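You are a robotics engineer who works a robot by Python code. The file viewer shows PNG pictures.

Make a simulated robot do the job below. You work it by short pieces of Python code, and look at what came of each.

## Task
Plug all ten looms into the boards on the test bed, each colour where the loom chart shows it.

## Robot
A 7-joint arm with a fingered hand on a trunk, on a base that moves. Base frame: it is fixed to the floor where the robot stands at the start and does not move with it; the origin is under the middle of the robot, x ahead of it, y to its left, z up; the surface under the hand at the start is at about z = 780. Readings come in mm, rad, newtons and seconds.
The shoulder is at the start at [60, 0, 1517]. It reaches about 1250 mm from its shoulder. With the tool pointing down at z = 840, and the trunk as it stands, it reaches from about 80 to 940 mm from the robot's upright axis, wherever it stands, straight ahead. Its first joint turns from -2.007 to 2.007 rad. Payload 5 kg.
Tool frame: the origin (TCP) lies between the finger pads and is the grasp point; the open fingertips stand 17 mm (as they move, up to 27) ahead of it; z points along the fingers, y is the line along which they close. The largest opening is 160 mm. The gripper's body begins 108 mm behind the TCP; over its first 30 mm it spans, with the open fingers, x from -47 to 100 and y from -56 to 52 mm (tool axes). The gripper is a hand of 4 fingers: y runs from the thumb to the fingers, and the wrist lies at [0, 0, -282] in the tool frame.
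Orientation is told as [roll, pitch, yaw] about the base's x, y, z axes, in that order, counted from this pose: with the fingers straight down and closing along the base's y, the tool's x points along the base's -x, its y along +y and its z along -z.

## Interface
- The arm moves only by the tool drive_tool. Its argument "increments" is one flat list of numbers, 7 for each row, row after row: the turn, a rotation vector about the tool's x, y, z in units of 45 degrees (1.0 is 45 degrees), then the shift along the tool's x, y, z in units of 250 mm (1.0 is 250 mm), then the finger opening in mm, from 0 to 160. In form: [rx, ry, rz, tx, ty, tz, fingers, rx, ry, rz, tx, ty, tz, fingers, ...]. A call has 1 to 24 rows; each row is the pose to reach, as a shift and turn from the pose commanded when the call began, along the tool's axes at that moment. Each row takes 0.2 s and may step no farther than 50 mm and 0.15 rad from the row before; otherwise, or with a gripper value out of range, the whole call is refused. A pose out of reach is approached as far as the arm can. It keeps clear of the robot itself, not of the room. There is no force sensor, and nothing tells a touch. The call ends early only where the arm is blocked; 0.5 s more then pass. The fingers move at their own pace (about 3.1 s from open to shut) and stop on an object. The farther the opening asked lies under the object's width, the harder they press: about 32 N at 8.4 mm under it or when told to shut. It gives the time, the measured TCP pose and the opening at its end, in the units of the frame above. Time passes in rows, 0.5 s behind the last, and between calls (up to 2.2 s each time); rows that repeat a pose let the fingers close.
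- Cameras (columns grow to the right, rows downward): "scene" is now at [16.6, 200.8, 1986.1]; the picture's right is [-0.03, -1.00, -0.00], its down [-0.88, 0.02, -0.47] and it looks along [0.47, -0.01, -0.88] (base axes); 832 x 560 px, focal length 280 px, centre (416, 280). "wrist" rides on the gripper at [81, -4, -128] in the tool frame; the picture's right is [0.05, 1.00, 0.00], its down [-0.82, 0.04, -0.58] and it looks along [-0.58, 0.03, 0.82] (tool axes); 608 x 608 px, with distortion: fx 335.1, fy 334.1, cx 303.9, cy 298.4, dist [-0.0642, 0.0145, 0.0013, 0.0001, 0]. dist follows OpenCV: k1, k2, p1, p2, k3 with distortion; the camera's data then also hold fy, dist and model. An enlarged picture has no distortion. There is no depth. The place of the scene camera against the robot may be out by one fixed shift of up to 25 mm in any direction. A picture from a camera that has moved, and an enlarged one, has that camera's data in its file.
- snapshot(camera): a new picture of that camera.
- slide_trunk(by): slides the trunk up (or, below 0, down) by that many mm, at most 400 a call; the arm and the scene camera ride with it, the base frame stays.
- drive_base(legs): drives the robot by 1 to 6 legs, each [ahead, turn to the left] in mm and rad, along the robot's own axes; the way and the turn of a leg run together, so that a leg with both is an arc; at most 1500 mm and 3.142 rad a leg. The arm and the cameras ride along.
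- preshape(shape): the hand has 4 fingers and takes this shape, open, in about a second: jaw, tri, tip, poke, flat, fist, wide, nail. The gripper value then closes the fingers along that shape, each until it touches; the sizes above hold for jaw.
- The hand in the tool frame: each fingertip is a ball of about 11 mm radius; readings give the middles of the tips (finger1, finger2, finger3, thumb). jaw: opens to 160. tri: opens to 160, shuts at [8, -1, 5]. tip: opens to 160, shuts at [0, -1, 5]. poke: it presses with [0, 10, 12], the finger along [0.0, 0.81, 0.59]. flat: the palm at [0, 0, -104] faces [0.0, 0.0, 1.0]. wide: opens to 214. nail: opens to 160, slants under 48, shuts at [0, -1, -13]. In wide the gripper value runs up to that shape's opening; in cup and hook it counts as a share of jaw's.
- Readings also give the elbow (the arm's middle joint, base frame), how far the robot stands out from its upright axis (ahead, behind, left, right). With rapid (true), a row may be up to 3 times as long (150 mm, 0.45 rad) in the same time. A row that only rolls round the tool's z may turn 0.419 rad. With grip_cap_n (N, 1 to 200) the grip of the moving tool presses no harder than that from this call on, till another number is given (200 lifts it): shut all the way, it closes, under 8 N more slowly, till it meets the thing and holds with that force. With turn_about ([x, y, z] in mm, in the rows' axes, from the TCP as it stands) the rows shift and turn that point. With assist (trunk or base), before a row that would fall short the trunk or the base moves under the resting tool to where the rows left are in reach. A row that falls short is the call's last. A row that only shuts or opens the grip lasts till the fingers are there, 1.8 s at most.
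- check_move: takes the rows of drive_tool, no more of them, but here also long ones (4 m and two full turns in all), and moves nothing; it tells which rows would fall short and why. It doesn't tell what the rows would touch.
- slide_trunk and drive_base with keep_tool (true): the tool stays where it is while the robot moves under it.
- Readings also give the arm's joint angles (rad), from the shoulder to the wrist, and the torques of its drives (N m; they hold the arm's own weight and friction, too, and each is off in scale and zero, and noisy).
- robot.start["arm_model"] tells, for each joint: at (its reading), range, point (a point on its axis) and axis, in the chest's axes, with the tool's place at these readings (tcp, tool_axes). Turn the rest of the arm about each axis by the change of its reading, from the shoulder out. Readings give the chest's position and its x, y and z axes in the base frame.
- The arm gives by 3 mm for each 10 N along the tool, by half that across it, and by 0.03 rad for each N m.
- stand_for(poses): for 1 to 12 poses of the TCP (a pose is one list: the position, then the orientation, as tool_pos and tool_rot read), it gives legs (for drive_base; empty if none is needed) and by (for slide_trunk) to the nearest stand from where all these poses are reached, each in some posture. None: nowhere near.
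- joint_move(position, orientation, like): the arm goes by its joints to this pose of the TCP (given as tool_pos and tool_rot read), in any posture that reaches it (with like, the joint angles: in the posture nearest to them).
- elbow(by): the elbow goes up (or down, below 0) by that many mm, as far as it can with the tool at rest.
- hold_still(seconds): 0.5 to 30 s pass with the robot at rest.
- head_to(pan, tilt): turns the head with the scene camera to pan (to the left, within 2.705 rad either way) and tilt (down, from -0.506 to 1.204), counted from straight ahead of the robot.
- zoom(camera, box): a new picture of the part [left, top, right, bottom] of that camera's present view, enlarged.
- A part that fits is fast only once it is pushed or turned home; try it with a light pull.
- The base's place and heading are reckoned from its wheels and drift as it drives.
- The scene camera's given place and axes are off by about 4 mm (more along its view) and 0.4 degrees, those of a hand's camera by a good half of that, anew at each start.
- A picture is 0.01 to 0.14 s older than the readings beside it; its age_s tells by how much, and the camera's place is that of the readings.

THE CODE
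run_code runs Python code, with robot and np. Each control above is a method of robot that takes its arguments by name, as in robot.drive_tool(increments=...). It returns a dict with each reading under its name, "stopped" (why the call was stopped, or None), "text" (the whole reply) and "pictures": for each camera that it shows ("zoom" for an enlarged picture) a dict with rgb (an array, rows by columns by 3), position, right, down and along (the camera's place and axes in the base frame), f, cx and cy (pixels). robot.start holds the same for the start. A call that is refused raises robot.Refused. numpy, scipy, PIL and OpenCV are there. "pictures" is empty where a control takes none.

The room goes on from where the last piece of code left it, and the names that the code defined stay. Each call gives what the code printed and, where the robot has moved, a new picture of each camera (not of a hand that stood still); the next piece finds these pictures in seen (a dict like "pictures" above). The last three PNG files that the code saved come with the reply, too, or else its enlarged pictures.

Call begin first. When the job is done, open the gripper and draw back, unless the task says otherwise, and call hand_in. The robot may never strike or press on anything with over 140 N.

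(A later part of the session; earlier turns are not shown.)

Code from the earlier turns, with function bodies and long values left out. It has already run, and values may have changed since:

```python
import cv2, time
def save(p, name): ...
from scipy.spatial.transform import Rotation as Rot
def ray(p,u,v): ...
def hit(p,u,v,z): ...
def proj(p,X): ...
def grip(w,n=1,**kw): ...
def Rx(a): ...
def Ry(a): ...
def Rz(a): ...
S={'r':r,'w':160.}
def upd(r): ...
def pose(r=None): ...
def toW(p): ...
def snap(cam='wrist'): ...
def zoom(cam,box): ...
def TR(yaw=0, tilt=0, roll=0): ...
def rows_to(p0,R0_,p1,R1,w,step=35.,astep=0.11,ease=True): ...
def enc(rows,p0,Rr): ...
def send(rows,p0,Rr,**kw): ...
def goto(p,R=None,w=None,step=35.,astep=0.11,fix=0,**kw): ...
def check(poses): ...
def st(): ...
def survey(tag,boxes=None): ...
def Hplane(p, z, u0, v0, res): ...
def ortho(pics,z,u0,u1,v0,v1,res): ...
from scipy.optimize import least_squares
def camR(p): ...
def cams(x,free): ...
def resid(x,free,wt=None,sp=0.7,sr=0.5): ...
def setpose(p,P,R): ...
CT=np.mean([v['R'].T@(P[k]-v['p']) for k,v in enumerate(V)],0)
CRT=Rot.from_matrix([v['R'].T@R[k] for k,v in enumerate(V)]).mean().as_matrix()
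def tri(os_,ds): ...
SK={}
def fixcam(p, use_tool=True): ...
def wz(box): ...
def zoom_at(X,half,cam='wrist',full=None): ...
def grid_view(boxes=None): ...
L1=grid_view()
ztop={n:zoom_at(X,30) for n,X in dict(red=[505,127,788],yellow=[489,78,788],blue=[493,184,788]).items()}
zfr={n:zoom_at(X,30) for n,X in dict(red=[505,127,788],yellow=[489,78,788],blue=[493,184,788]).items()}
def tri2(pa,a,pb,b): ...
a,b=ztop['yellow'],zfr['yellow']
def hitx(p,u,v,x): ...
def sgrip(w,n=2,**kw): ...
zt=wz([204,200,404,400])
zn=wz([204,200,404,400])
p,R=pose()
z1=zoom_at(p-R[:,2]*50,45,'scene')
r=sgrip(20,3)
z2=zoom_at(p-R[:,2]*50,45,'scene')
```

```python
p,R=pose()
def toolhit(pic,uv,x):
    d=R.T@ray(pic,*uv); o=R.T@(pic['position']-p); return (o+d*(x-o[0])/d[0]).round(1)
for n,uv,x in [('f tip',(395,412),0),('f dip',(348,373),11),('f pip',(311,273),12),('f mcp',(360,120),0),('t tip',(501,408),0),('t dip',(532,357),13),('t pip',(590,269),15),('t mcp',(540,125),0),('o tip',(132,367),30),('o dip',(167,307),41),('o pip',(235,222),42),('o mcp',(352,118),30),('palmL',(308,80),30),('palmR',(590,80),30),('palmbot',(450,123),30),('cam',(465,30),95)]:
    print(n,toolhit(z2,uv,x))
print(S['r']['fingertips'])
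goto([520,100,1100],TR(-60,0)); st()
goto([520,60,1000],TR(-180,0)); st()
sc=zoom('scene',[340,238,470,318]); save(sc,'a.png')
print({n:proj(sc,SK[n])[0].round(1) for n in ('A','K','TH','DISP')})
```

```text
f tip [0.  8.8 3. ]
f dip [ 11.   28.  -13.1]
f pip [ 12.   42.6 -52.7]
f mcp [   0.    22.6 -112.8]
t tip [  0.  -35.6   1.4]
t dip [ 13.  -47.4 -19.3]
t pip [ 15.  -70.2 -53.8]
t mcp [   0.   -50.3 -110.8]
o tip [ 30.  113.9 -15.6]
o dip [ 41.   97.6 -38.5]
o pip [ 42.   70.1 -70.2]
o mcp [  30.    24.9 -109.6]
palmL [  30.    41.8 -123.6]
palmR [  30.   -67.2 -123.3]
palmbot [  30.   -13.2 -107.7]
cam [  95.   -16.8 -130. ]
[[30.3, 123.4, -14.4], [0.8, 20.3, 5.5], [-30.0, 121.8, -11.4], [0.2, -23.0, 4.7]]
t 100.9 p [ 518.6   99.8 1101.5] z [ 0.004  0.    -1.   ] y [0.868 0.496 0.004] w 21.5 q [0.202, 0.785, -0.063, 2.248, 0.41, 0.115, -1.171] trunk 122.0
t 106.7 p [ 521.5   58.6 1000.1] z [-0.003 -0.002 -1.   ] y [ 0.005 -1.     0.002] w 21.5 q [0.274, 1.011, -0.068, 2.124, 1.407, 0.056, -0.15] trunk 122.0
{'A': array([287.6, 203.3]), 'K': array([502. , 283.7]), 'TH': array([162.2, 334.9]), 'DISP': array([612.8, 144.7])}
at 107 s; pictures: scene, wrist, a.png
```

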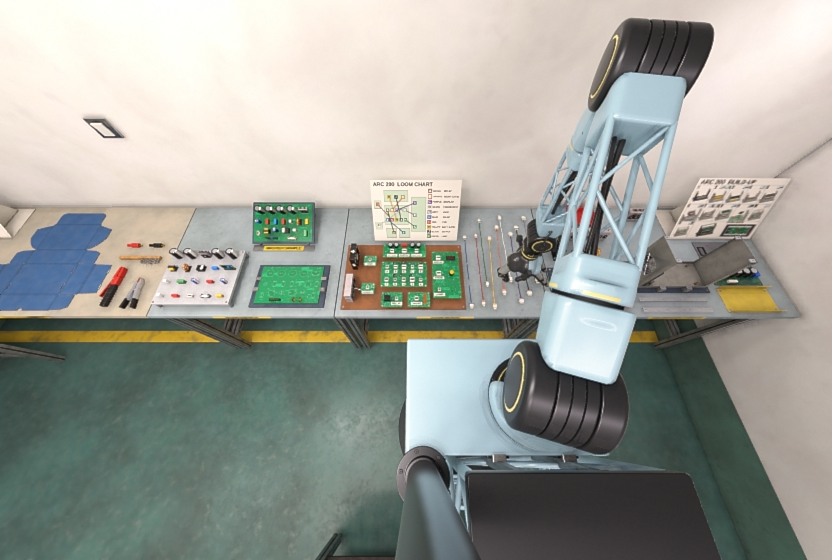

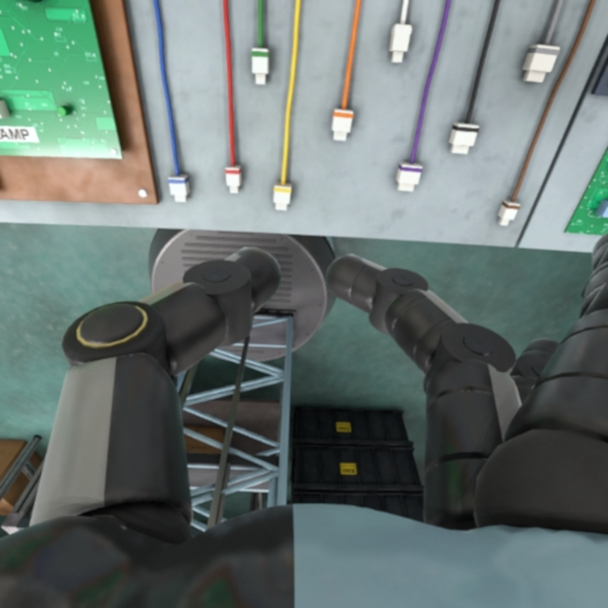

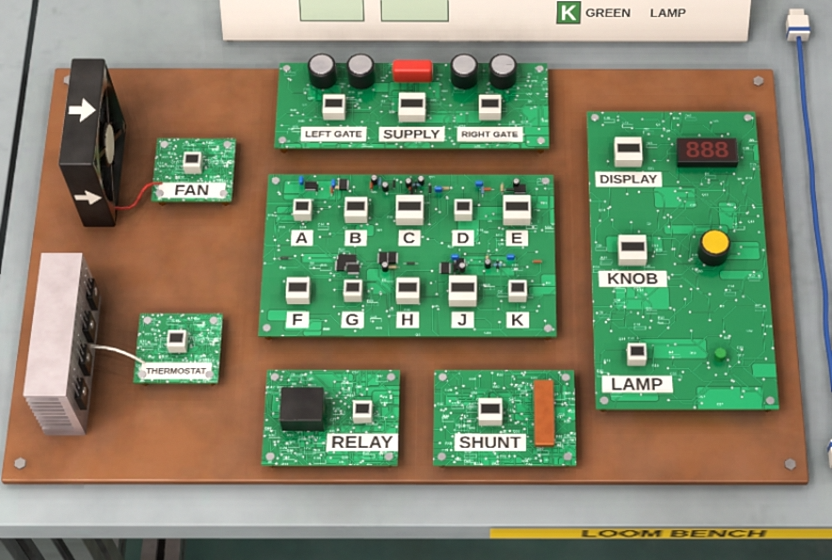

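```python
from scipy.ndimage import map_coordinates
# plug frame: x = thickness, y = width, z = nose direction, origin at the shoulder
DIM={'s':dict(W=13.,NW=8.),'m':dict(W=16.6,NW=11.8),'l':dict(W=20.2,NW=15.4)}
GD=dict(T=12.,L=18.,NT=6.,NL=8.,B0=12.,B1=16.,BP=0.2,rb=1.0,rn=0.6)
SIZE=dict(brown='s',orange='m',purple='l',white='s',grey='l',blue='m',red='s',yellow='m',black='l',green='s')
def boxes(sz,d=None):
    d=d or {**GD,**DIM[sz]}
    return [(np.array([0,0,-d['L']/2]),np.array([d['T']/2,d['W']/2,d['L']/2]),d['rb']),
            (np.array([0,0,d['NL']/2]),np.array([d['NT']/2,d['NW']/2,d['NL']/2]),d['rn']),
            (np.array([0,0,-(d['B0']+d['B1'])/2]),np.array([d['T']/2+d['BP'],d['W']/2+d['BP'],(d['B1']-d['B0'])/2]),0.15)]
def edge_list(bx,oc,band=True,sp=0.8):
    out=[]
    for bi,(c,h,r) in enumerate(bx):
        for ax in range(3):
            a1,a2=[(1,2),(0,2),(0,1)][ax]
            for s1 in (-1,1):
                for s2 in (-1,1):
                    f1=s1*(oc[a1]-c[a1])>h[a1]-r; f2=s2*(oc[a2]-c[a2])>h[a2]-r
                    sil=f1!=f2
                    if bi==2:
                        if ax==2:
                            if not sil: continue
                        elif not (band and f1) and not sil: continue
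                    elif not sil: continue
                    n=max(2,int(2*(h[ax]-r-0.5)/sp))
                    for t in np.linspace(-1,1,n): out.append((bi,ax,a1,a2,s1,s2,t,sil))
    return np.array(out,float)
def edge_pts(bx,E,oc):
    n=len(E); bi,ax,a1,a2=[E[:,k].astype(int) for k in range(4)]; ar=np.arange(n)
    C=np.array([b[0] for b in bx])[bi]; H=np.array([b[1] for b in bx])[bi]; r=np.array([b[2] for b in bx])[bi]
    X=C.copy(); X[ar,ax]+=E[:,6]*(H[ar,ax]-r-0.5); X[ar,a1]+=E[:,4]*(H[ar,a1]-r); X[ar,a2]+=E[:,5]*(H[ar,a2]-r)
    T=np.zeros((n,3)); T[ar,ax]=1; O=np.zeros((n,3)); O[ar,a1]=E[:,4]; O[ar,a2]=E[:,5]
    N=np.cross(T,X-oc); N/=np.linalg.norm(N,axis=1)[:,None]; N*=np.sign((N*O).sum(1))[:,None]
    return X+N*r[:,None],T,N
def occl(X,oc,bx,bi,caps):
    D=oc-X; L=np.linalg.norm(D,axis=1); D=D/L[:,None]; hid=np.zeros(len(X),bool)
    for k,(c,h,r) in enumerate(bx):
        hh=h-0.05 if k==2 else h-0.1
        with np.errstate(divide='ignore',invalid='ignore'):
            t1=(c-hh-X)/D; t2=(c+hh-X)/D
        tn=np.minimum(t1,t2).max(1); tf=np.maximum(t1,t2).min(1)
        hid|=(tf>np.maximum(tn,0.0)+0.05)&(bi!=k)
    for a,b,r in caps:
        for s in np.linspace(0,1,max(2,int(np.linalg.norm(b-a)/2))):
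            c=a+(b-a)*s; t=np.clip(((c-X)*D).sum(1),0,L)
            hid|=np.linalg.norm(X+D*t[:,None]-c,axis=1)<r
    return hid
def measure(pic,P,Rp,bx,rng_mm,caps=(),band=True):
    oc=Rp.T@(pic['position']-P); E=edge_list(bx,oc,band); X,T,N=edge_pts(bx,E,oc)
    cl=[(Rp.T@(a-P),Rp.T@(b-P),r) for a,b,r in caps]+[(np.array([0,0,-20.]),np.array([0,0,-30.]),2.3)]
    ok=~occl(X,oc,bx,E[:,0].astype(int),cl); E=E[ok]; X=X[ok]; N=N[ok]; T=T[ok]
    if len(E)==0: return None
    uv=proj(pic,X@Rp.T+P); tv=proj(pic,(X+T*0.5)@Rp.T+P)-uv; tv/=np.linalg.norm(tv,axis=1)[:,None]; nv=np.stack([-tv[:,1],tv[:,0]],1)
    ppm=pic['f']/np.linalg.norm(oc)
    if '_g' not in pic: pic['_g']=cv2.GaussianBlur(pic['rgb'].astype(np.float32),(0,0),max(0.7,ppm*0.06))
    g=pic['_g']; rp=max(rng_mm*ppm,1.6); ss=np.linspace(-rp-1,rp+1,int(4*rp)+7); ds=ss[1]-ss[0]
    prof=0
    for o in (-0.25,0,0.25):
        Q=uv[:,None,:]+ss[None,:,None]*nv[:,None,:]+o*ppm*tv[:,None,:]
        prof=prof+np.stack([map_coordinates(g[:,:,c],[Q[...,1]-0.5,Q[...,0]-0.5],order=1,mode='nearest') for c in range(3)],-1)/3
    G=np.linalg.norm(np.gradient(prof,axis=1),axis=2)/ds*ppm
    sc=G*np.exp(-0.5*(ss/(rp*0.8))**2); sc[:,1:-1]*=(G[:,1:-1]>=G[:,2:])&(G[:,1:-1]>=G[:,:-2]); sc[:,0]=0; sc[:,-1]=0
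    k=np.clip(sc.argmax(1),1,len(ss)-2); ar=np.arange(len(k)); g0,g1,g2=G[ar,k-1],G[ar,k],G[ar,k+1]
    s=ss[k]+ds*np.clip(0.5*(g0-g2)/np.minimum(g0-2*g1+g2,-1e-6),-1,1)
    h_,w_=g.shape[:2]; ins=(uv[:,0]>2)&(uv[:,0]<w_-2)&(uv[:,1]>2)&(uv[:,1]<h_-2)
    wt=np.clip(g1/(12*min(ppm,10)),0,1)*(sc.max(1)>0)*ins
    return dict(pic=pic,E=E,q=uv+nv*s[:,None],nv=nv,wt=wt,ppm=ppm,uv=uv)
def mres(m,P,Rp,bx):
    X,_,_=edge_pts(bx,m['E'],Rp.T@(m['pic']['position']-P))
    return ((proj(m['pic'],X@Rp.T+P)-m['q'])*m['nv']).sum(1)/m['ppm']
def fitplug(pics,P,Rp,sz,prior=(5,5,5,20,20,20),caps=(),ranges=(2,1.2,0.7,0.4,0.3),band=True,axes=None,extra=None):
    # prior sigmas: shift (mm) and turn (deg) along 'axes' (default W), turning about the body's middle
    bx=boxes(sz); A=np.eye(3) if axes is None else axes; sig=np.array(prior,float); x=np.zeros(6); mid=np.array([0,0,-9.]); C0=P+Rp@mid
    def PR(x):
        R=Rot.from_rotvec(A@np.radians(x[3:])).as_matrix()@Rp; return C0+A@x[:3]-R@mid,R
    for rg in ranges:
        ms=[m for m in (measure(p,*PR(x),bx,rg,caps,band) for p in pics) if m is not None]
        for it in range(2):
            es=[mres(m,*PR(x),bx) for m in ms]; c=max(rg*(0.6 if it==0 else 0.3),0.1)
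            ws=[np.sqrt(m['wt']/(1+(e/max(c,0.5/m['ppm']))**2))/max(0.25,1.0/m['ppm']) for m,e in zip(ms,es)]
            f=lambda x: np.concatenate([mres(m,*PR(x),bx)*w for m,w in zip(ms,ws)]+[x/sig]+([extra(*PR(x))] if extra else []))
            s=least_squares(f,x,max_nfev=8,x_scale=np.minimum(sig,1)); x=s.x
    e=np.concatenate([mres(m,*PR(x),bx) for m in ms]); w=np.concatenate([m['wt'] for m in ms])
    q=float(((abs(e)<0.2)*w).sum()/len(e)); cov=np.linalg.inv(s.jac.T@s.jac)
    P,R=PR(x); return dict(P=P,R=R,q=q,n=len(e),sd=np.sqrt(np.diag(cov)),ms=ms,x=x)
def overlay(pic,P,Rp,sz,caps=(),size=None,im=None,col=(255,0,255)):
    im=pic['rgb'].copy() if im is None else im; bx=boxes(sz); oc=Rp.T@(pic['position']-P); E=edge_list(bx,oc,sp=0.5); X,T,N=edge_pts(bx,E,oc)
    cl=[(Rp.T@(a-P),Rp.T@(b-P),r) for a,b,r in caps]
    X=X[~occl(X,oc,bx,E[:,0].astype(int),cl)]
    for u,v in proj(pic,X@Rp.T+P): cv2.circle(im,(int((u-0.5)*16),int((v-0.5)*16)),18,col,-1,cv2.LINE_AA,4)
    return im if size is None else cv2.resize(im,(size*im.shape[1]//im.shape[0],size),interpolation=cv2.INTER_AREA)
def flatR(az):   # plug lying flat, nose toward azimuth az (deg), x axis up
    a=np.array([np.cos(np.radians(az)),np.sin(np.radians(az)),0]); x=np.array([0,0,1.]); return np.stack([x,np.cross(a,x),a],1)
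ZT=780.3
out=[];FT={}
for n,P_,az in [('red',[498,127.8,786.3],180),('yellow',[482.7,79.3,786.3],177.5),('blue',[486,184,786.3],180)]:
    f=fitplug([ztop[n],zfr[n]],np.array(P_),flatR(az),SIZE[n]); FT[n]=f; print(n,f['P'],f['x'],f['q'],f['sd'])
    out.append(np.vstack([overlay(p,f['P'],f['R'],SIZE[n],size=400) for p in (ztop[n],zfr[n])]))
save(np.hstack(out),'a.png')
```

```text
red [497.983 128.488 786.743] [-0.017  0.742  0.429  0.224  0.089  0.344] 0.7946066297842407 [0.037 0.031 0.066 0.393 0.343 0.2  ]
yellow [482.807  79.737 786.498] [ 0.091  0.175  0.308 -1.441 -0.616 -1.677] 0.7429997568452216 [0.035 0.033 0.05  0.414 0.33  0.184]
blue [486.06  184.578 786.716] [ 0.06   0.637  0.384 -0.082  0.206  0.371] 0.7478203758883579 [0.032 0.035 0.046 0.452 0.278 0.208]
at 107 s; pictures: a.png
```

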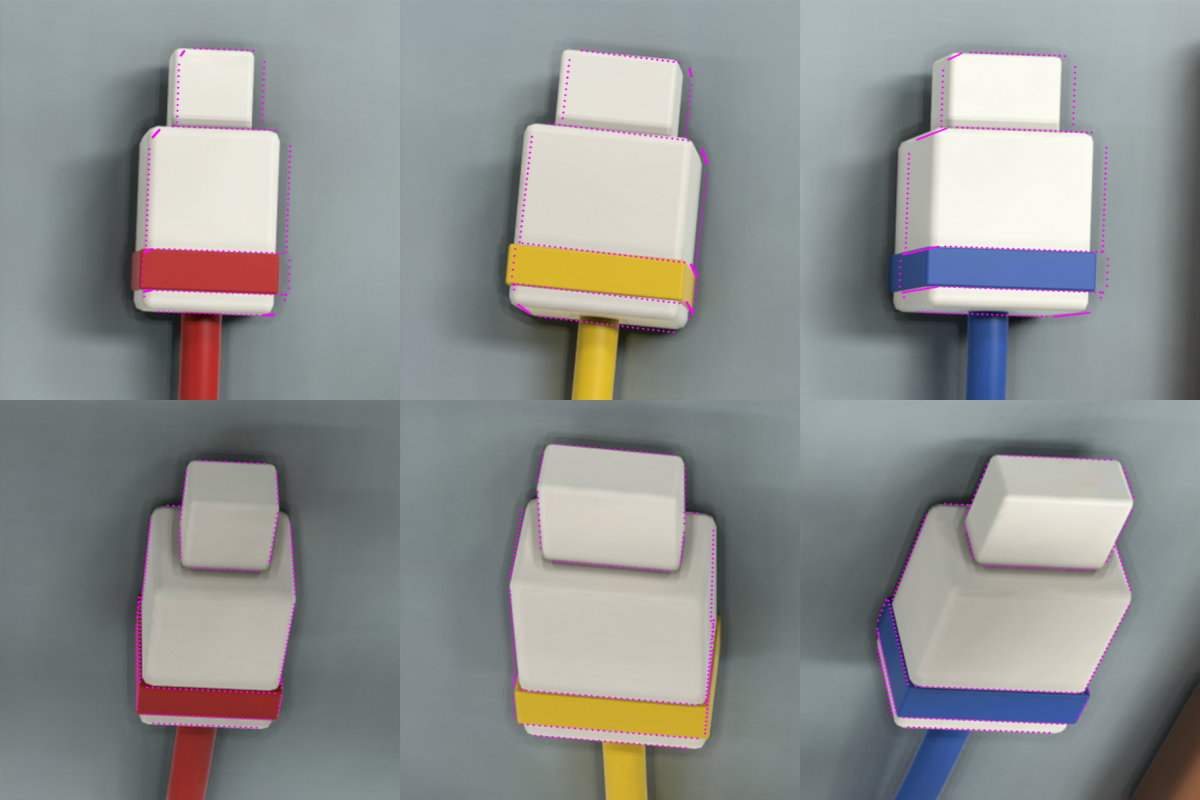

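```python
items=[]
for n in ('red','yellow','blue'):
    for pic in (ztop[n],zfr[n]): items.append([n,pic,FT[n]['P'],FT[n]['R']])
for n,P_,az in [('purple',[509,-48,786.4],180),('black',[551,-91,786.4],180)]:
    items.append([n,L1[3 if False else 2],np.array(P_),flatR(az)])
items=items[:6]
keys=['T','L','NT','NL','B0','B1','BP','rb','rn']
for rep in range(2):
    fs=[fitplug([pic],np.r_[P_[:2],ZT+6.1],R_,SIZE[n],prior=(3,3,0.3,1,1,5)) for n,pic,P_,R_ in items]
    for it,f in zip(items,fs): it[2],it[3]=f['P'],f['R']
    x0=np.r_[[GD[k] for k in keys],DIM['s']['W'],DIM['s']['NW'],DIM['m']['W'],DIM['m']['NW'],np.zeros(6*6)]
    def ff(x):
        out=[(x[:13]-x0[:13])/0.7]
        for i,(it,f) in enumerate(zip(items,fs)):
            d=dict(zip(keys,x[:9])); sz=SIZE[it[0]]; d['W'],d['NW']=x[9:11] if sz=='s' else x[11:13]
            y=x[13+6*i:19+6*i]; m=f['ms'][0]; P_=f['P']+y[:3]
            out+= [mres(m,P_,Rot.from_rotvec(np.radians(y[3:])).as_matrix()@f['R'],boxes(sz,d))*np.sqrt(m['wt'])/0.1,[(P_[2]-ZT-6.1)/0.3],y[3:5]/0.5]
        return np.concatenate(out)
    s=least_squares(ff,x0,loss='soft_l1'); print(dict(zip(keys+['Ws','NWs','Wm','NWm'],s.x[:13].round(2))),[round(f['q'],2) for f in fs])
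    GD.update(dict(zip(keys,s.x[:9]))); DIM['s']=dict(W=s.x[9],NW=s.x[10]); DIM['m']=dict(W=s.x[11],NW=s.x[12])
print([it[2].round(2) for it in items])
save(np.vstack([np.hstack([overlay(it[1],it[2],it[3],SIZE[it[0]],size=400) for it in items[k::2]]) for k in (0,1)]),'a.png')
```

```text
{'T': np.float64(12.12), 'L': np.float64(18.01), 'NT': np.float64(5.94), 'NL': np.float64(7.99), 'B0': np.float64(11.99), 'B1': np.float64(15.97), 'BP': np.float64(0.15), 'rb': np.float64(1.14), 'rn': np.float64(0.71), 'Ws': np.float64(13.01), 'NWs': np.float64(8.07), 'Wm': np.float64(16.6), 'NWm': np.float64(11.65)} [1.0, 0.86, 1.0, 0.94, 0.99, 0.94]
{'T': np.float64(12.14), 'L': np.float64(18.02), 'NT': np.float64(5.94), 'NL': np.float64(7.99), 'B0': np.float64(11.99), 'B1': np.float64(15.97), 'BP': np.float64(0.14), 'rb': np.float64(1.15), 'rn': np.float64(0.7), 'Ws': np.float64(13.0), 'NWs': np.float64(8.07), 'Wm': np.float64(16.6), 'NWm': np.float64(11.65)} [1.0, 0.84, 1.0, 0.96, 1.0, 0.97]
[array([498.01, 127.49, 786.43]), array([498.32, 128.57, 786.36]), array([482.63,  79.02, 786.45]), array([482.86,  79.8 , 786.43]), array([486.08, 183.48, 786.29]), array([486.24, 184.69, 786.45])]
at 107 s; pictures: a.png
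```

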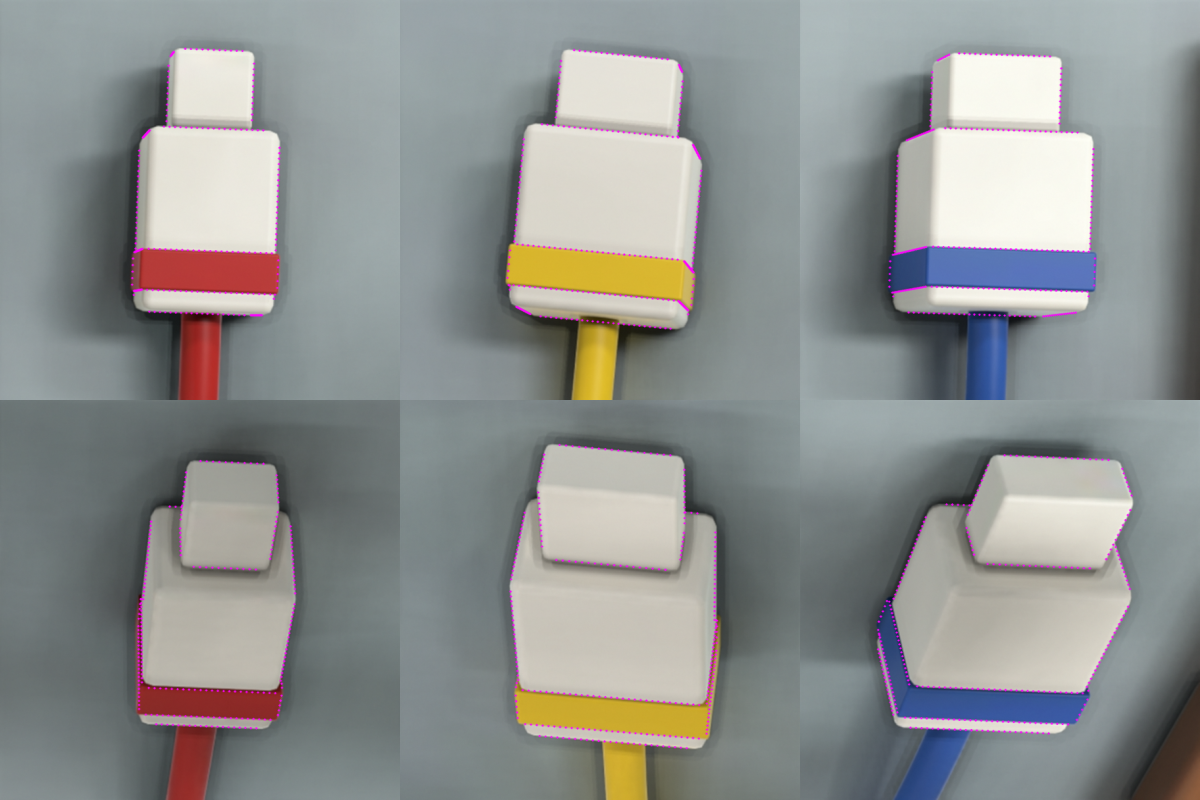

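```python
GD.update(T=12.1,L=18.0,NT=5.95,NL=8.0,B0=12.,B1=16.,BP=0.15,rb=1.15,rn=0.7)
DIM={'s':dict(W=13.,NW=8.05),'m':dict(W=16.6,NW=11.65),'l':dict(W=20.2,NW=15.25)}
goto([520,60,1000],TR(-90,0)); goto([520,79,1000],TR(0,0)); st()
upd(robot.slide_trunk(by=-180,keep_tool=True)); st()
PIN=np.array([0,-1.3,5.2])   # pinch middle in the tool frame (refined below)
def hand_caps(p,R,w=None):
    w=S['r']['grip_width'] if w is None else w; d=(w-20)/2; f=lambda a: p+R@np.array(a,float)
    F=[(0,20.8+d,6),(0,40+d,-10),(0,54.6+d*0.5,-50),(0,35,-110)]; T=[(0,-23.3-d,4.2),(0,-35.4-d,-16),(0,-58-d*0.5,-51),(0,-38,-108)]
    return [(f(F[0]),f(F[1]),11.3),(f(F[1]),f(F[2]),13),(f(F[2]),f(F[3]),14),(f(T[0]),f(T[1]),13.3),(f(T[1]),f(T[2]),14.5),(f(T[2]),f(T[3]),16)]
Py=np.array([482.75,79.4,786.4]); Ry_=FT['yellow']['R']; az=np.degrees(np.arctan2(Ry_[1,2],Ry_[0,2])); print(az)
Rg=TR(az-180,0); c=Py-Ry_[:,2]*10
sgrip(28)
goto([c[0],c[1],830],Rg,fix=2); st()
z=zoom_at(Py,45); p,R=pose()
f=fitplug([z],Py,Ry_,'m',prior=(3,3,0.3,1,1,5),caps=hand_caps(p,R)); print(f['P'],f['q'])
save(overlay(z,f['P'],f['R'],'m'),'a.png')
```

```text
t 115.1 p [519.   77.2 999. ] z [-0.007  0.003 -1.   ] y [-0.003  1.     0.003] w 21.5 q [0.302, 1.007, 0.0, 2.138, -0.244, 0.002, -1.63] trunk 122.0
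t 118.4 p [ 519.3   78.2 1000.9] z [-0.005  0.002 -1.   ] y [-0.003  1.     0.002] w 21.5 q [0.403, 0.618, 0.117, 2.262, -0.248, 0.279, -1.642] trunk 302.0
175.83150113771939
t 121.9 p [491.9  77.9 829.8] z [ 0.006 -0.    -1.   ] y [0.066 0.998 0.   ] w 28.7 q [0.302, 0.983, -0.017, 2.215, -0.271, -0.066, -1.545] trunk 302.0
[482.364  78.366 786.354] 0.9806548137860908
at 122 s; pictures: scene, wrist, a.png
```

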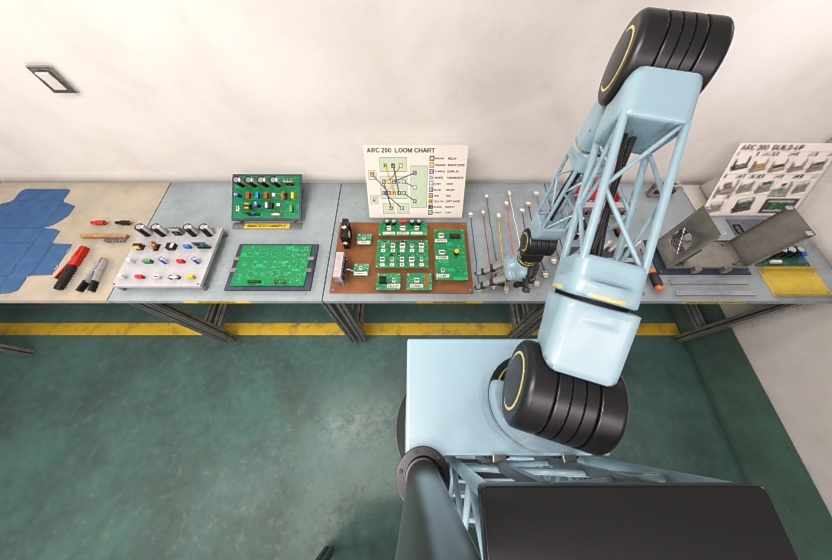

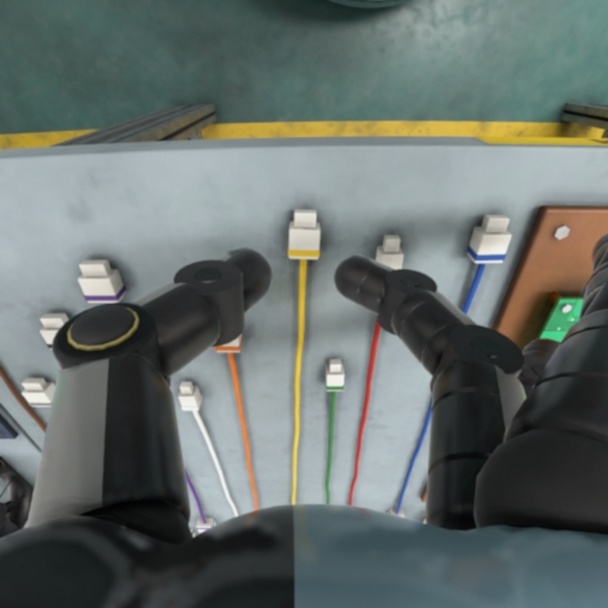

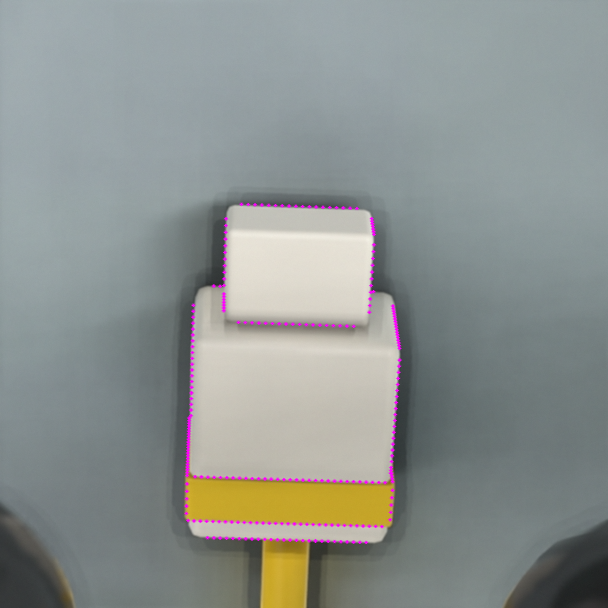

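```python
def toolfrom(pic):
    R=camR(pic)@CRT.T; return pic['position']-R@CT,R
def est(): return toolfrom(fixcam(snap()))
def rel(d=(0,0,0),dR=None,w=None,about=None,step=35.,astep=0.11,hold=0,**kw):
    p0,Rr=pose(); w=S['w'] if w is None else w; d=np.array(d,float); R1=Rr if dR is None else dR@Rr
    if about is None: rows=rows_to(p0,Rr,p0+d,R1,w,step,astep)
    else:
        a=np.array(about,float); rows=[(q-R@a,R,w_) for q,R,w_ in rows_to(p0+Rr@a,Rr,p0+Rr@a+d,R1,w,step,astep)]
    return send(rows+[rows[-1]]*hold,p0,Rr,**kw)
def look(P,Rp,sz,prior=(3,3,0.3,1,1,5),half=45,**kw):
    z=zoom_at(P+Rp@[0,0,-5],half); p,R=toolfrom(z); caps=hand_caps(p,R)
    f=fitplug([z],P,Rp,sz,prior=prior,caps=caps,**kw); f.update(pic=z,tp=p,tR=R,caps=caps,sz=sz,Pt=R.T@(f['P']-p),Rt=R.T@f['R']); return f
def ov(f,size=None): return overlay(f['pic'],f['P'],f['R'],f['sz'],f['caps'],size)
f=look(Py,Ry_,'m'); c=f['P']-f['R'][:,2]*10
tgt=np.r_[c[:2],800]-f['tR']@np.array([0,0.7,0])
rel(tgt-f['tp'],step=15)
for i in range(8):
    f=look(Py,Ry_,'m',prior=(3,3,2,1,1,5)); r=S['r']
    print(i,'tool',f['tp'].round(2),'plug in tool',f['Pt'].round(2),'q',round(f['q'],2),r['fingertips'][1],r['fingertips'][3],r['joint torques'])
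    if i<7: rel([0,0,-0.7])
save(ov(f),'a.png')
```

```text
0 tool [492.28  78.52 800.23] plug in tool [ 9.53 -0.02 13.63] q 0.98 [0.3, 24.3, 5.8] [0.1, -27.0, 4.2] [0.95, -43.64, -1.3, 0.08, 0.45, -0.38, -0.04]
1 tool [491.88  78.7  799.25] plug in tool [ 9.32 -0.05 12.84] q 0.98 [0.3, 24.3, 5.8] [0.1, -27.0, 4.2] [1.07, -43.03, -1.08, -0.18, 0.33, -0.41, -0.05]
2 tool [492.1   78.61 798.75] plug in tool [ 9.43  0.16 12.22] q 0.98 [0.3, 24.3, 5.8] [0.1, -27.0, 4.2] [1.02, -42.4, -1.16, -0.03, 0.41, -0.41, 0.01]
3 tool [492.08  77.97 798.74] plug in tool [ 9.49  0.07 12.24] q 0.98 [0.3, 24.3, 5.8] [0.1, -27.0, 4.2] [0.61, -41.95, -1.0, -0.19, 0.41, -0.36, -0.01]
4 tool [492.42  77.67 799.76] plug in tool [ 9.62  0.3  12.38] q 0.99 [0.3, 24.3, 5.8] [0.3, -26.0, 4.9] [0.72, -39.47, -0.64, -0.3, 0.41, -0.52, -0.02]
5 tool [492.44  77.64 799.74] plug in tool [ 9.62  0.47 12.34] q 0.98 [0.3, 24.3, 5.8] [0.3, -26.0, 4.9] [0.69, -40.57, -0.56, -0.32, 0.39, -0.54, -0.04]
6 tool [492.41  76.4  798.8 ] plug in tool [ 9.81  1.22 12.1 ] q 0.98 [0.3, 24.3, 5.8] [0.3, -26.0, 4.9] [1.57, -40.37, -0.37, -2.45, 0.22, -0.98, -0.12]
7 tool [492.45  76.67 798.56] plug in tool [ 9.86  0.95 11.9 ] q 0.99 [0.3, 24.3, 5.8] [0.3, -26.0, 4.9] [0.96, -39.47, -1.07, -2.59, 0.35, -1.2, -0.04]
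at 126 s; pictures: scene, wrist, a.png
```

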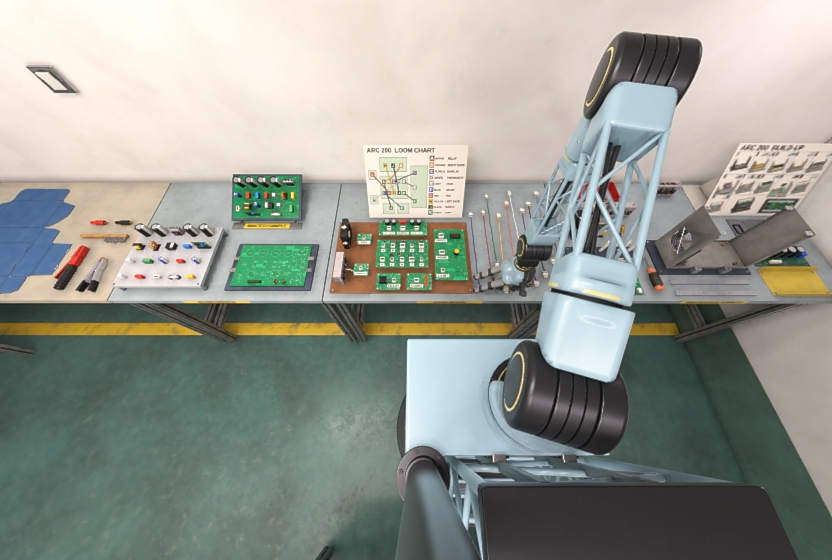

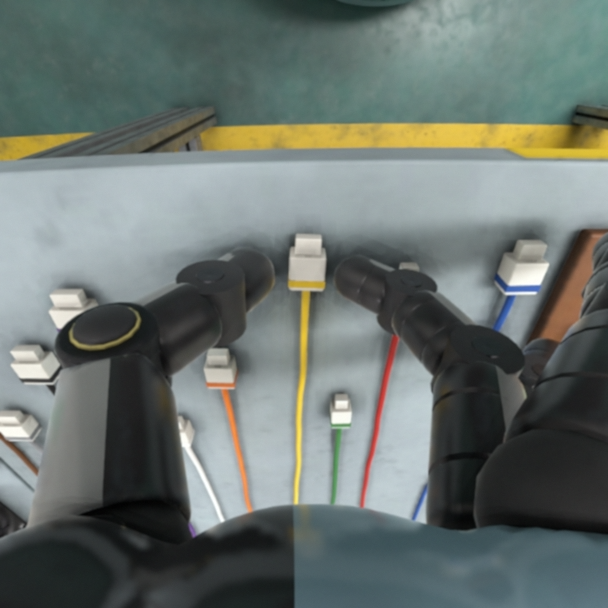

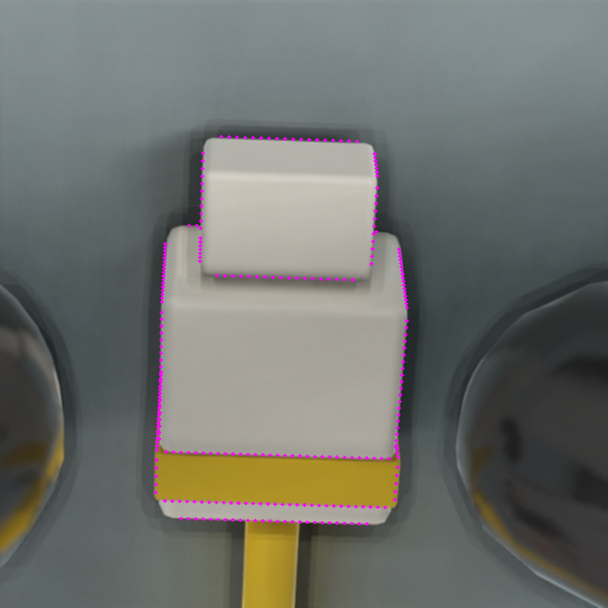

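```python
rel([0,0,3.0])
f=look(Py,Ry_,'m',prior=(3,3,2,1,1,5)); print(f['Pt'])
r=sgrip(0,3,grip_cap_n=8); print(r['grip_width'],r['fingertips'],r['time'])
f=look(f['P'],f['R'],'m',prior=(3,3,3,10,10,10)); print(f['Pt'],f['x'],f['q']); a=ov(f)
rel([0,0,25],step=8); r=S['r']; print(r['grip_width'],r['fingertips'],r['time'])
p,R=est(); f=look(p+R@f['Pt'],R@f['Rt'],'m',prior=(3,3,3,15,15,15)); print(f['Pt'],f['x'],f['q'])
save(np.hstack([a,ov(f)]),'a.png')
```

```text
[ 9.974  1.355 12.522]
12.2 [[29.9, 122.0, -12.6], [-0.6, 15.1, 6.2], [-30.3, 123.1, -13.0], [0.9, -20.9, 2.9]] 128.0
[ 9.796  0.552 13.195] [ 0.614 -2.214 -0.642 -4.93  -0.561 -2.774] 0.6328199625516406
12.2 [[30.2, 95.6, 3.2], [-0.6, 14.3, 5.8], [-30.3, 94.5, 3.5], [0.7, -19.6, 3.6]] 129.3
[ 9.618 -0.09  13.179] [ 0.213 -0.083 -0.04   7.316 -0.525  4.122] 0.6389703745180896
at 130 s; pictures: scene, wrist, a.png
```

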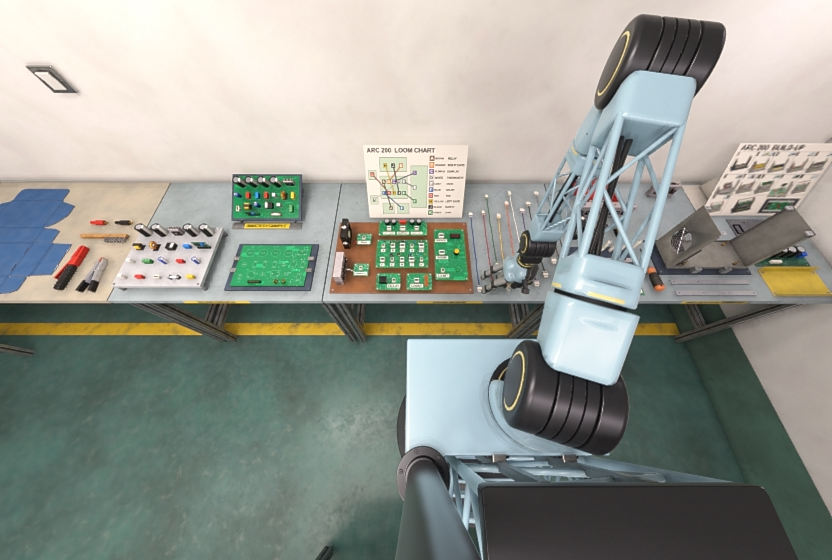

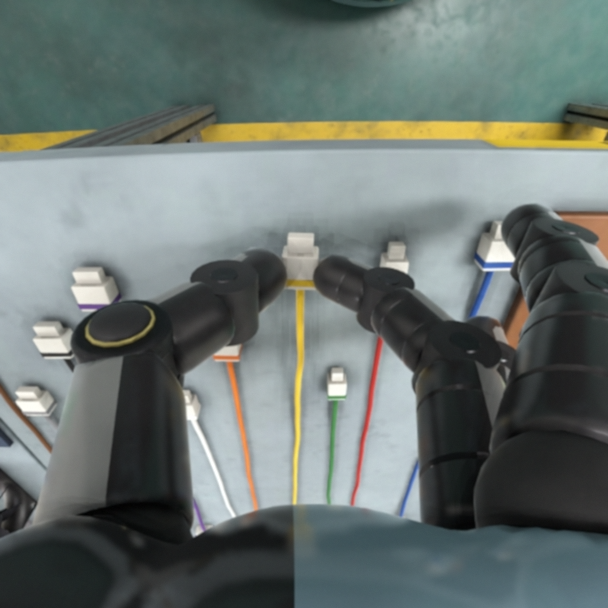

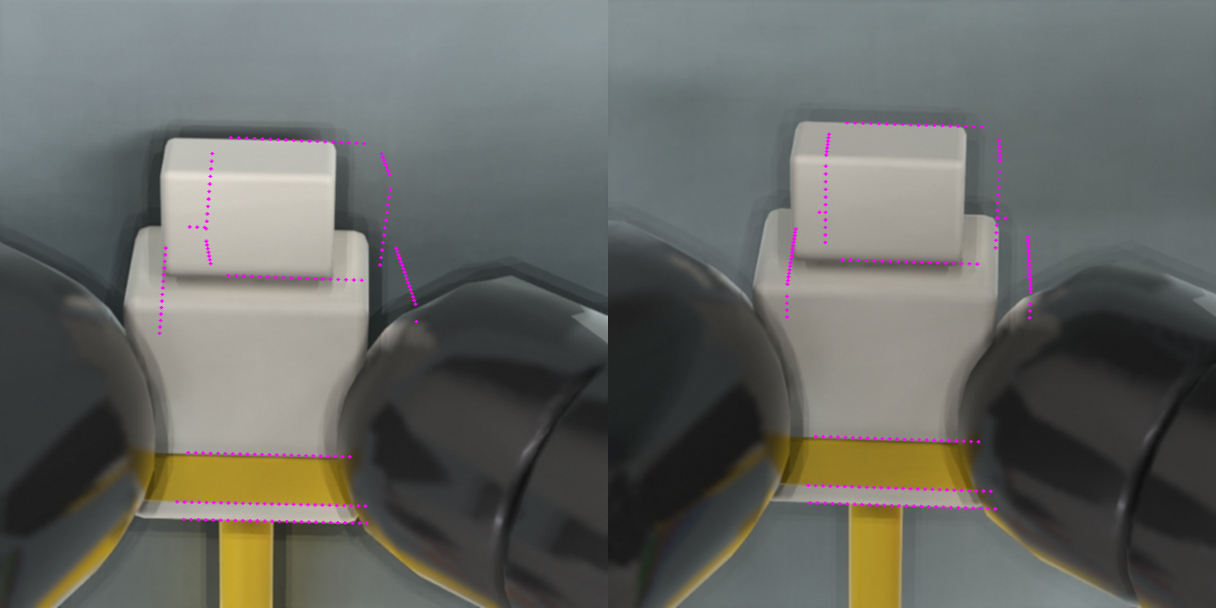

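```python
def multifit(z,P,Rp,sz,caps,prior,starts,**kw):
    best=None
    for d in starts:
        dP=np.array(d[:3],float); R_=Rp if len(d)==3 else Rot.from_rotvec(np.radians(d[3:])).as_matrix()@Rp
        f=fitplug([z],P+dP+Rp@[0,0,-9]-R_@[0,0,-9],R_,sz,prior=prior,caps=caps,**kw)
        if best is None or f['q']>best['q']: best=f
        if best['q']>0.93: break
    return best
def look(P,Rp,sz,prior=(3,3,0.3,1,1,5),half=45,starts=None,**kw):
    z=zoom_at(P+Rp@[0,0,-5],half); p,R=toolfrom(z); caps=hand_caps(p,R)
    if starts is None:
        a,b=z['right'],z['down']; starts=[np.zeros(3),2.5*a,-2.5*a,2.5*b,-2.5*b,2.5*(a+b),2.5*(a-b),2.5*(b-a),-2.5*(a+b)]
    f=multifit(z,P,Rp,sz,caps,prior,starts,**kw); f.update(pic=z,tp=p,tR=R,caps=caps,sz=sz,Pt=R.T@(f['P']-p),Rt=R.T@f['R']); return f
def inhand(f,prior=(3,3,3,12,12,12),**kw):
    p,R=est(); return look(p+R@f['Pt'],R@f['Rt'],f['sz'],prior=prior,**kw)
def desc(f): return 'Pt %s nose_t %s wid_t %s q %.2f'%(f['Pt'].round(2),f['Rt'][:,2].round(3),f['Rt'][:,1].round(3),f['q'])
f['Pt']=np.array([9.7,-2.3,12.7]); f['Rt']=f['tR'].T@Ry_
f=inhand(f); print(desc(f))
r=upd(robot.hold_still(seconds=3)); print(r['grip_width'],r['fingertips']); f=inhand(f); print(desc(f))
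for w,cap in [(10,8),(10,16),(8,16),(8,30)]:
    r=sgrip(w,6,grip_cap_n=cap); print(w,cap,r['grip_width'],r['fingertips']); f=inhand(f); print(desc(f))
save(ov(f),'a.png')
```

```text
Pt [10.01 -2.34 12.37] nose_t [ 0.999 -0.039  0.011] wid_t [ 0.039  0.998 -0.045] q 0.91
12.2 [[30.2, 94.1, 4.3], [-0.6, 14.3, 5.8], [-30.3, 94.5, 3.5], [0.7, -19.6, 3.6]]
Pt [10.03 -2.34 12.32] nose_t [ 0.999 -0.04   0.01 ] wid_t [ 0.04   0.998 -0.045] q 0.91
10 8 12.2 [[30.2, 94.1, 4.3], [-0.6, 14.3, 5.8], [-30.3, 94.5, 3.5], [0.7, -19.6, 3.6]]
Pt [10.   -2.35 12.42] nose_t [ 0.999 -0.039  0.009] wid_t [ 0.039  0.998 -0.045] q 0.90
10 16 12.2 [[30.2, 94.1, 4.3], [-0.6, 14.3, 5.8], [-30.3, 94.5, 3.5], [0.7, -19.6, 3.6]]
Pt [10.   -2.36 12.4 ] nose_t [ 0.999 -0.04   0.008] wid_t [ 0.04   0.998 -0.045] q 0.91
8 16 12.2 [[30.1, 94.6, 3.8], [-0.6, 14.3, 5.8], [-30.3, 94.5, 3.5], [-0.6, -19.5, 3.7]]
Pt [10.   -1.98 12.27] nose_t [ 0.999 -0.036  0.008] wid_t [ 0.036  0.999 -0.035] q 0.93
8 30 12.3 [[30.1, 94.6, 3.8], [-0.6, 14.3, 5.8], [-30.3, 94.5, 3.5], [-0.6, -19.5, 3.7]]
Pt [10.08 -1.98 12.07] nose_t [ 0.999 -0.036  0.007] wid_t [ 0.036  0.999 -0.036] q 0.93
at 138 s; pictures: scene, wrist, a.png
```

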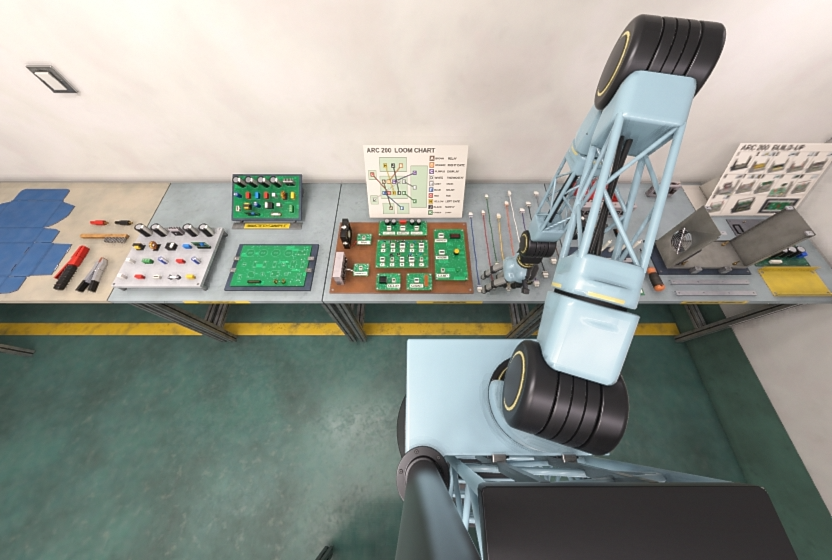

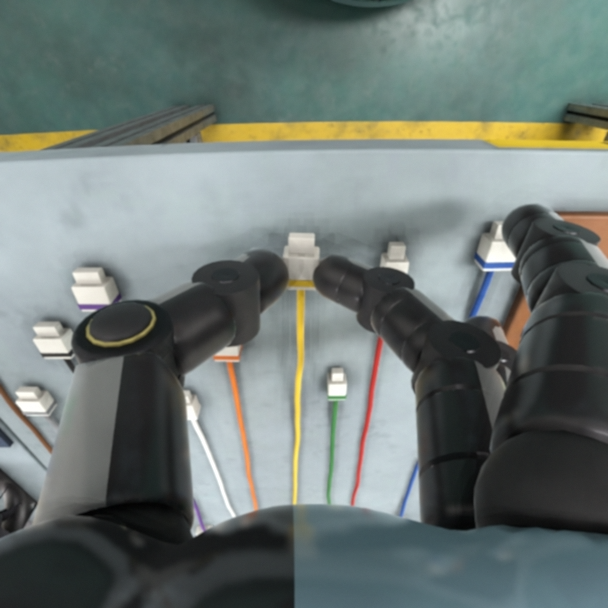

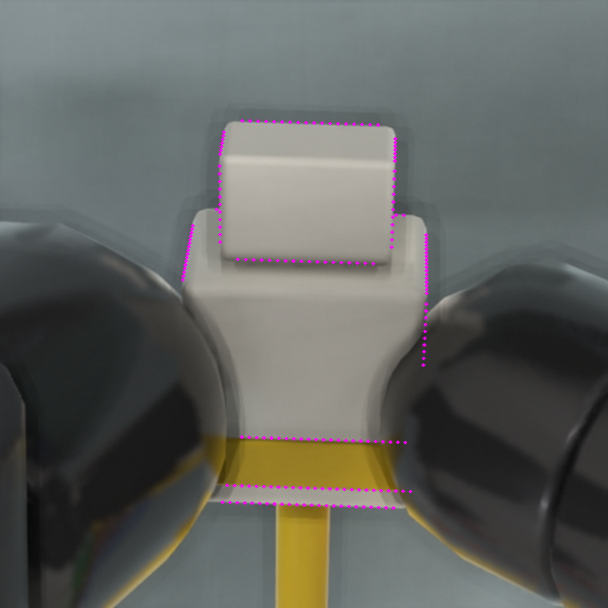

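```python
rel([20,0,110],step=15); r=S['r']; print(r['grip_width'],r['fingertips']); f=inhand(f); print(desc(f))
ps=snap('scene'); print(ps['position'])
upd(robot.head_to(pan=-0.3,tilt=1.0))
z=zoom_at([640,80,850],55,'scene'); save(z,'a.png')
print(S['r']['elbow'])
```

```text
12.3 [[30.1, 94.6, 3.8], [-0.6, 14.3, 5.8], [-30.3, 94.5, 3.5], [-0.6, -19.5, 3.7]]
Pt [ 9.76 -1.93 12.45] nose_t [ 0.999 -0.04  -0.026] wid_t [ 0.039  0.998 -0.043] q 0.89
[  11.406  424.266 1801.1  ]
[419.1, 23.1, 1664.8]
at 142 s; pictures: scene, wrist, a.png
```

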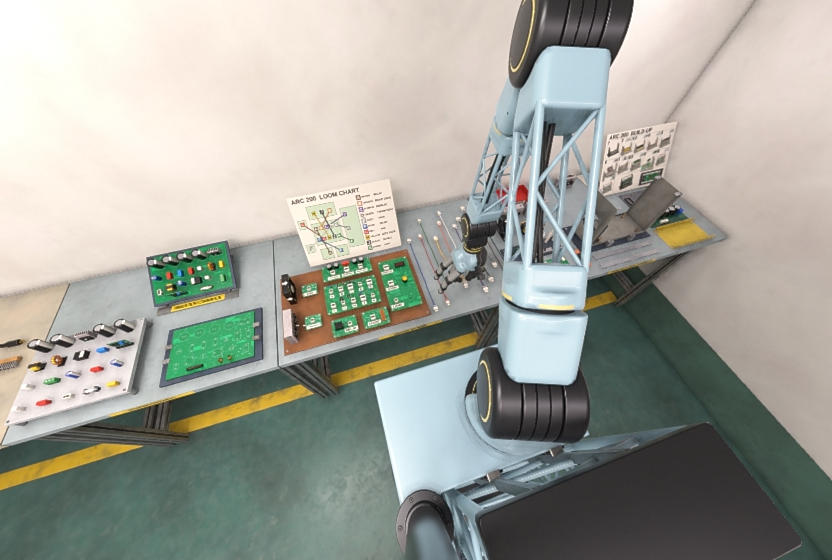

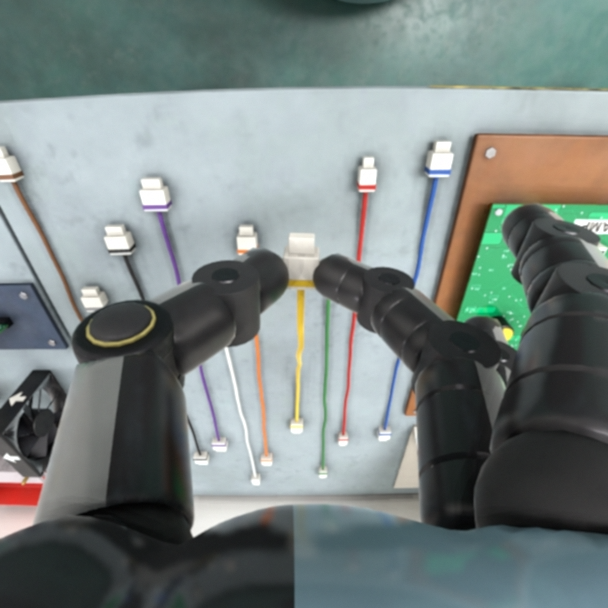

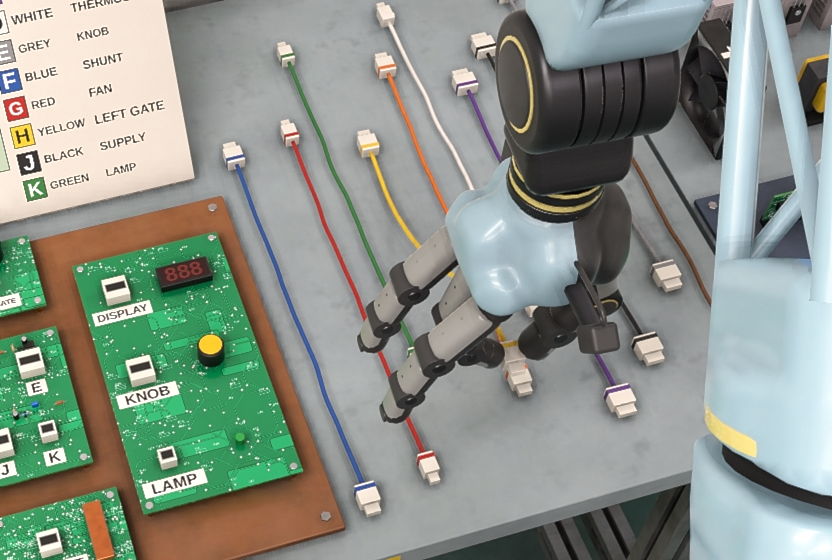

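```python
goto([560,79,1040],step=20); goto([600,79,1190],step=20)
f=inhand(f,prior=(3,3,3,20,20,20)); print(desc(f))
goto([560,120,1200],TR(80,0),step=20,astep=0.08); upd(robot.hold_still(seconds=2)); st()
f=inhand(f,prior=(3,3,3,20,20,20)); print(desc(f)); save(ov(f),'b.png')
upd(robot.head_to(pan=-0.1,tilt=1.0))
z=zoom_at([600,260,1080],85,'scene'); save(z,'a.png')
```

```text
Pt [ 9.71 -1.91 12.48] nose_t [ 0.998 -0.035 -0.047] wid_t [ 0.033  0.999 -0.04 ] q 0.89
t 154.9 p [ 558.7  122.3 1199.6] z [-0.001  0.001 -1.   ] y [-0.984  0.177  0.001] w 12.3 q [0.681, 0.318, 0.555, 2.15, -0.248, 0.733, -2.925] trunk 302.0
Pt [10.31 -1.92 11.46] nose_t [ 0.998 -0.033 -0.053] wid_t [ 0.031  0.998 -0.047] q 0.91
at 156 s; pictures: scene, wrist, b.png, a.png
```

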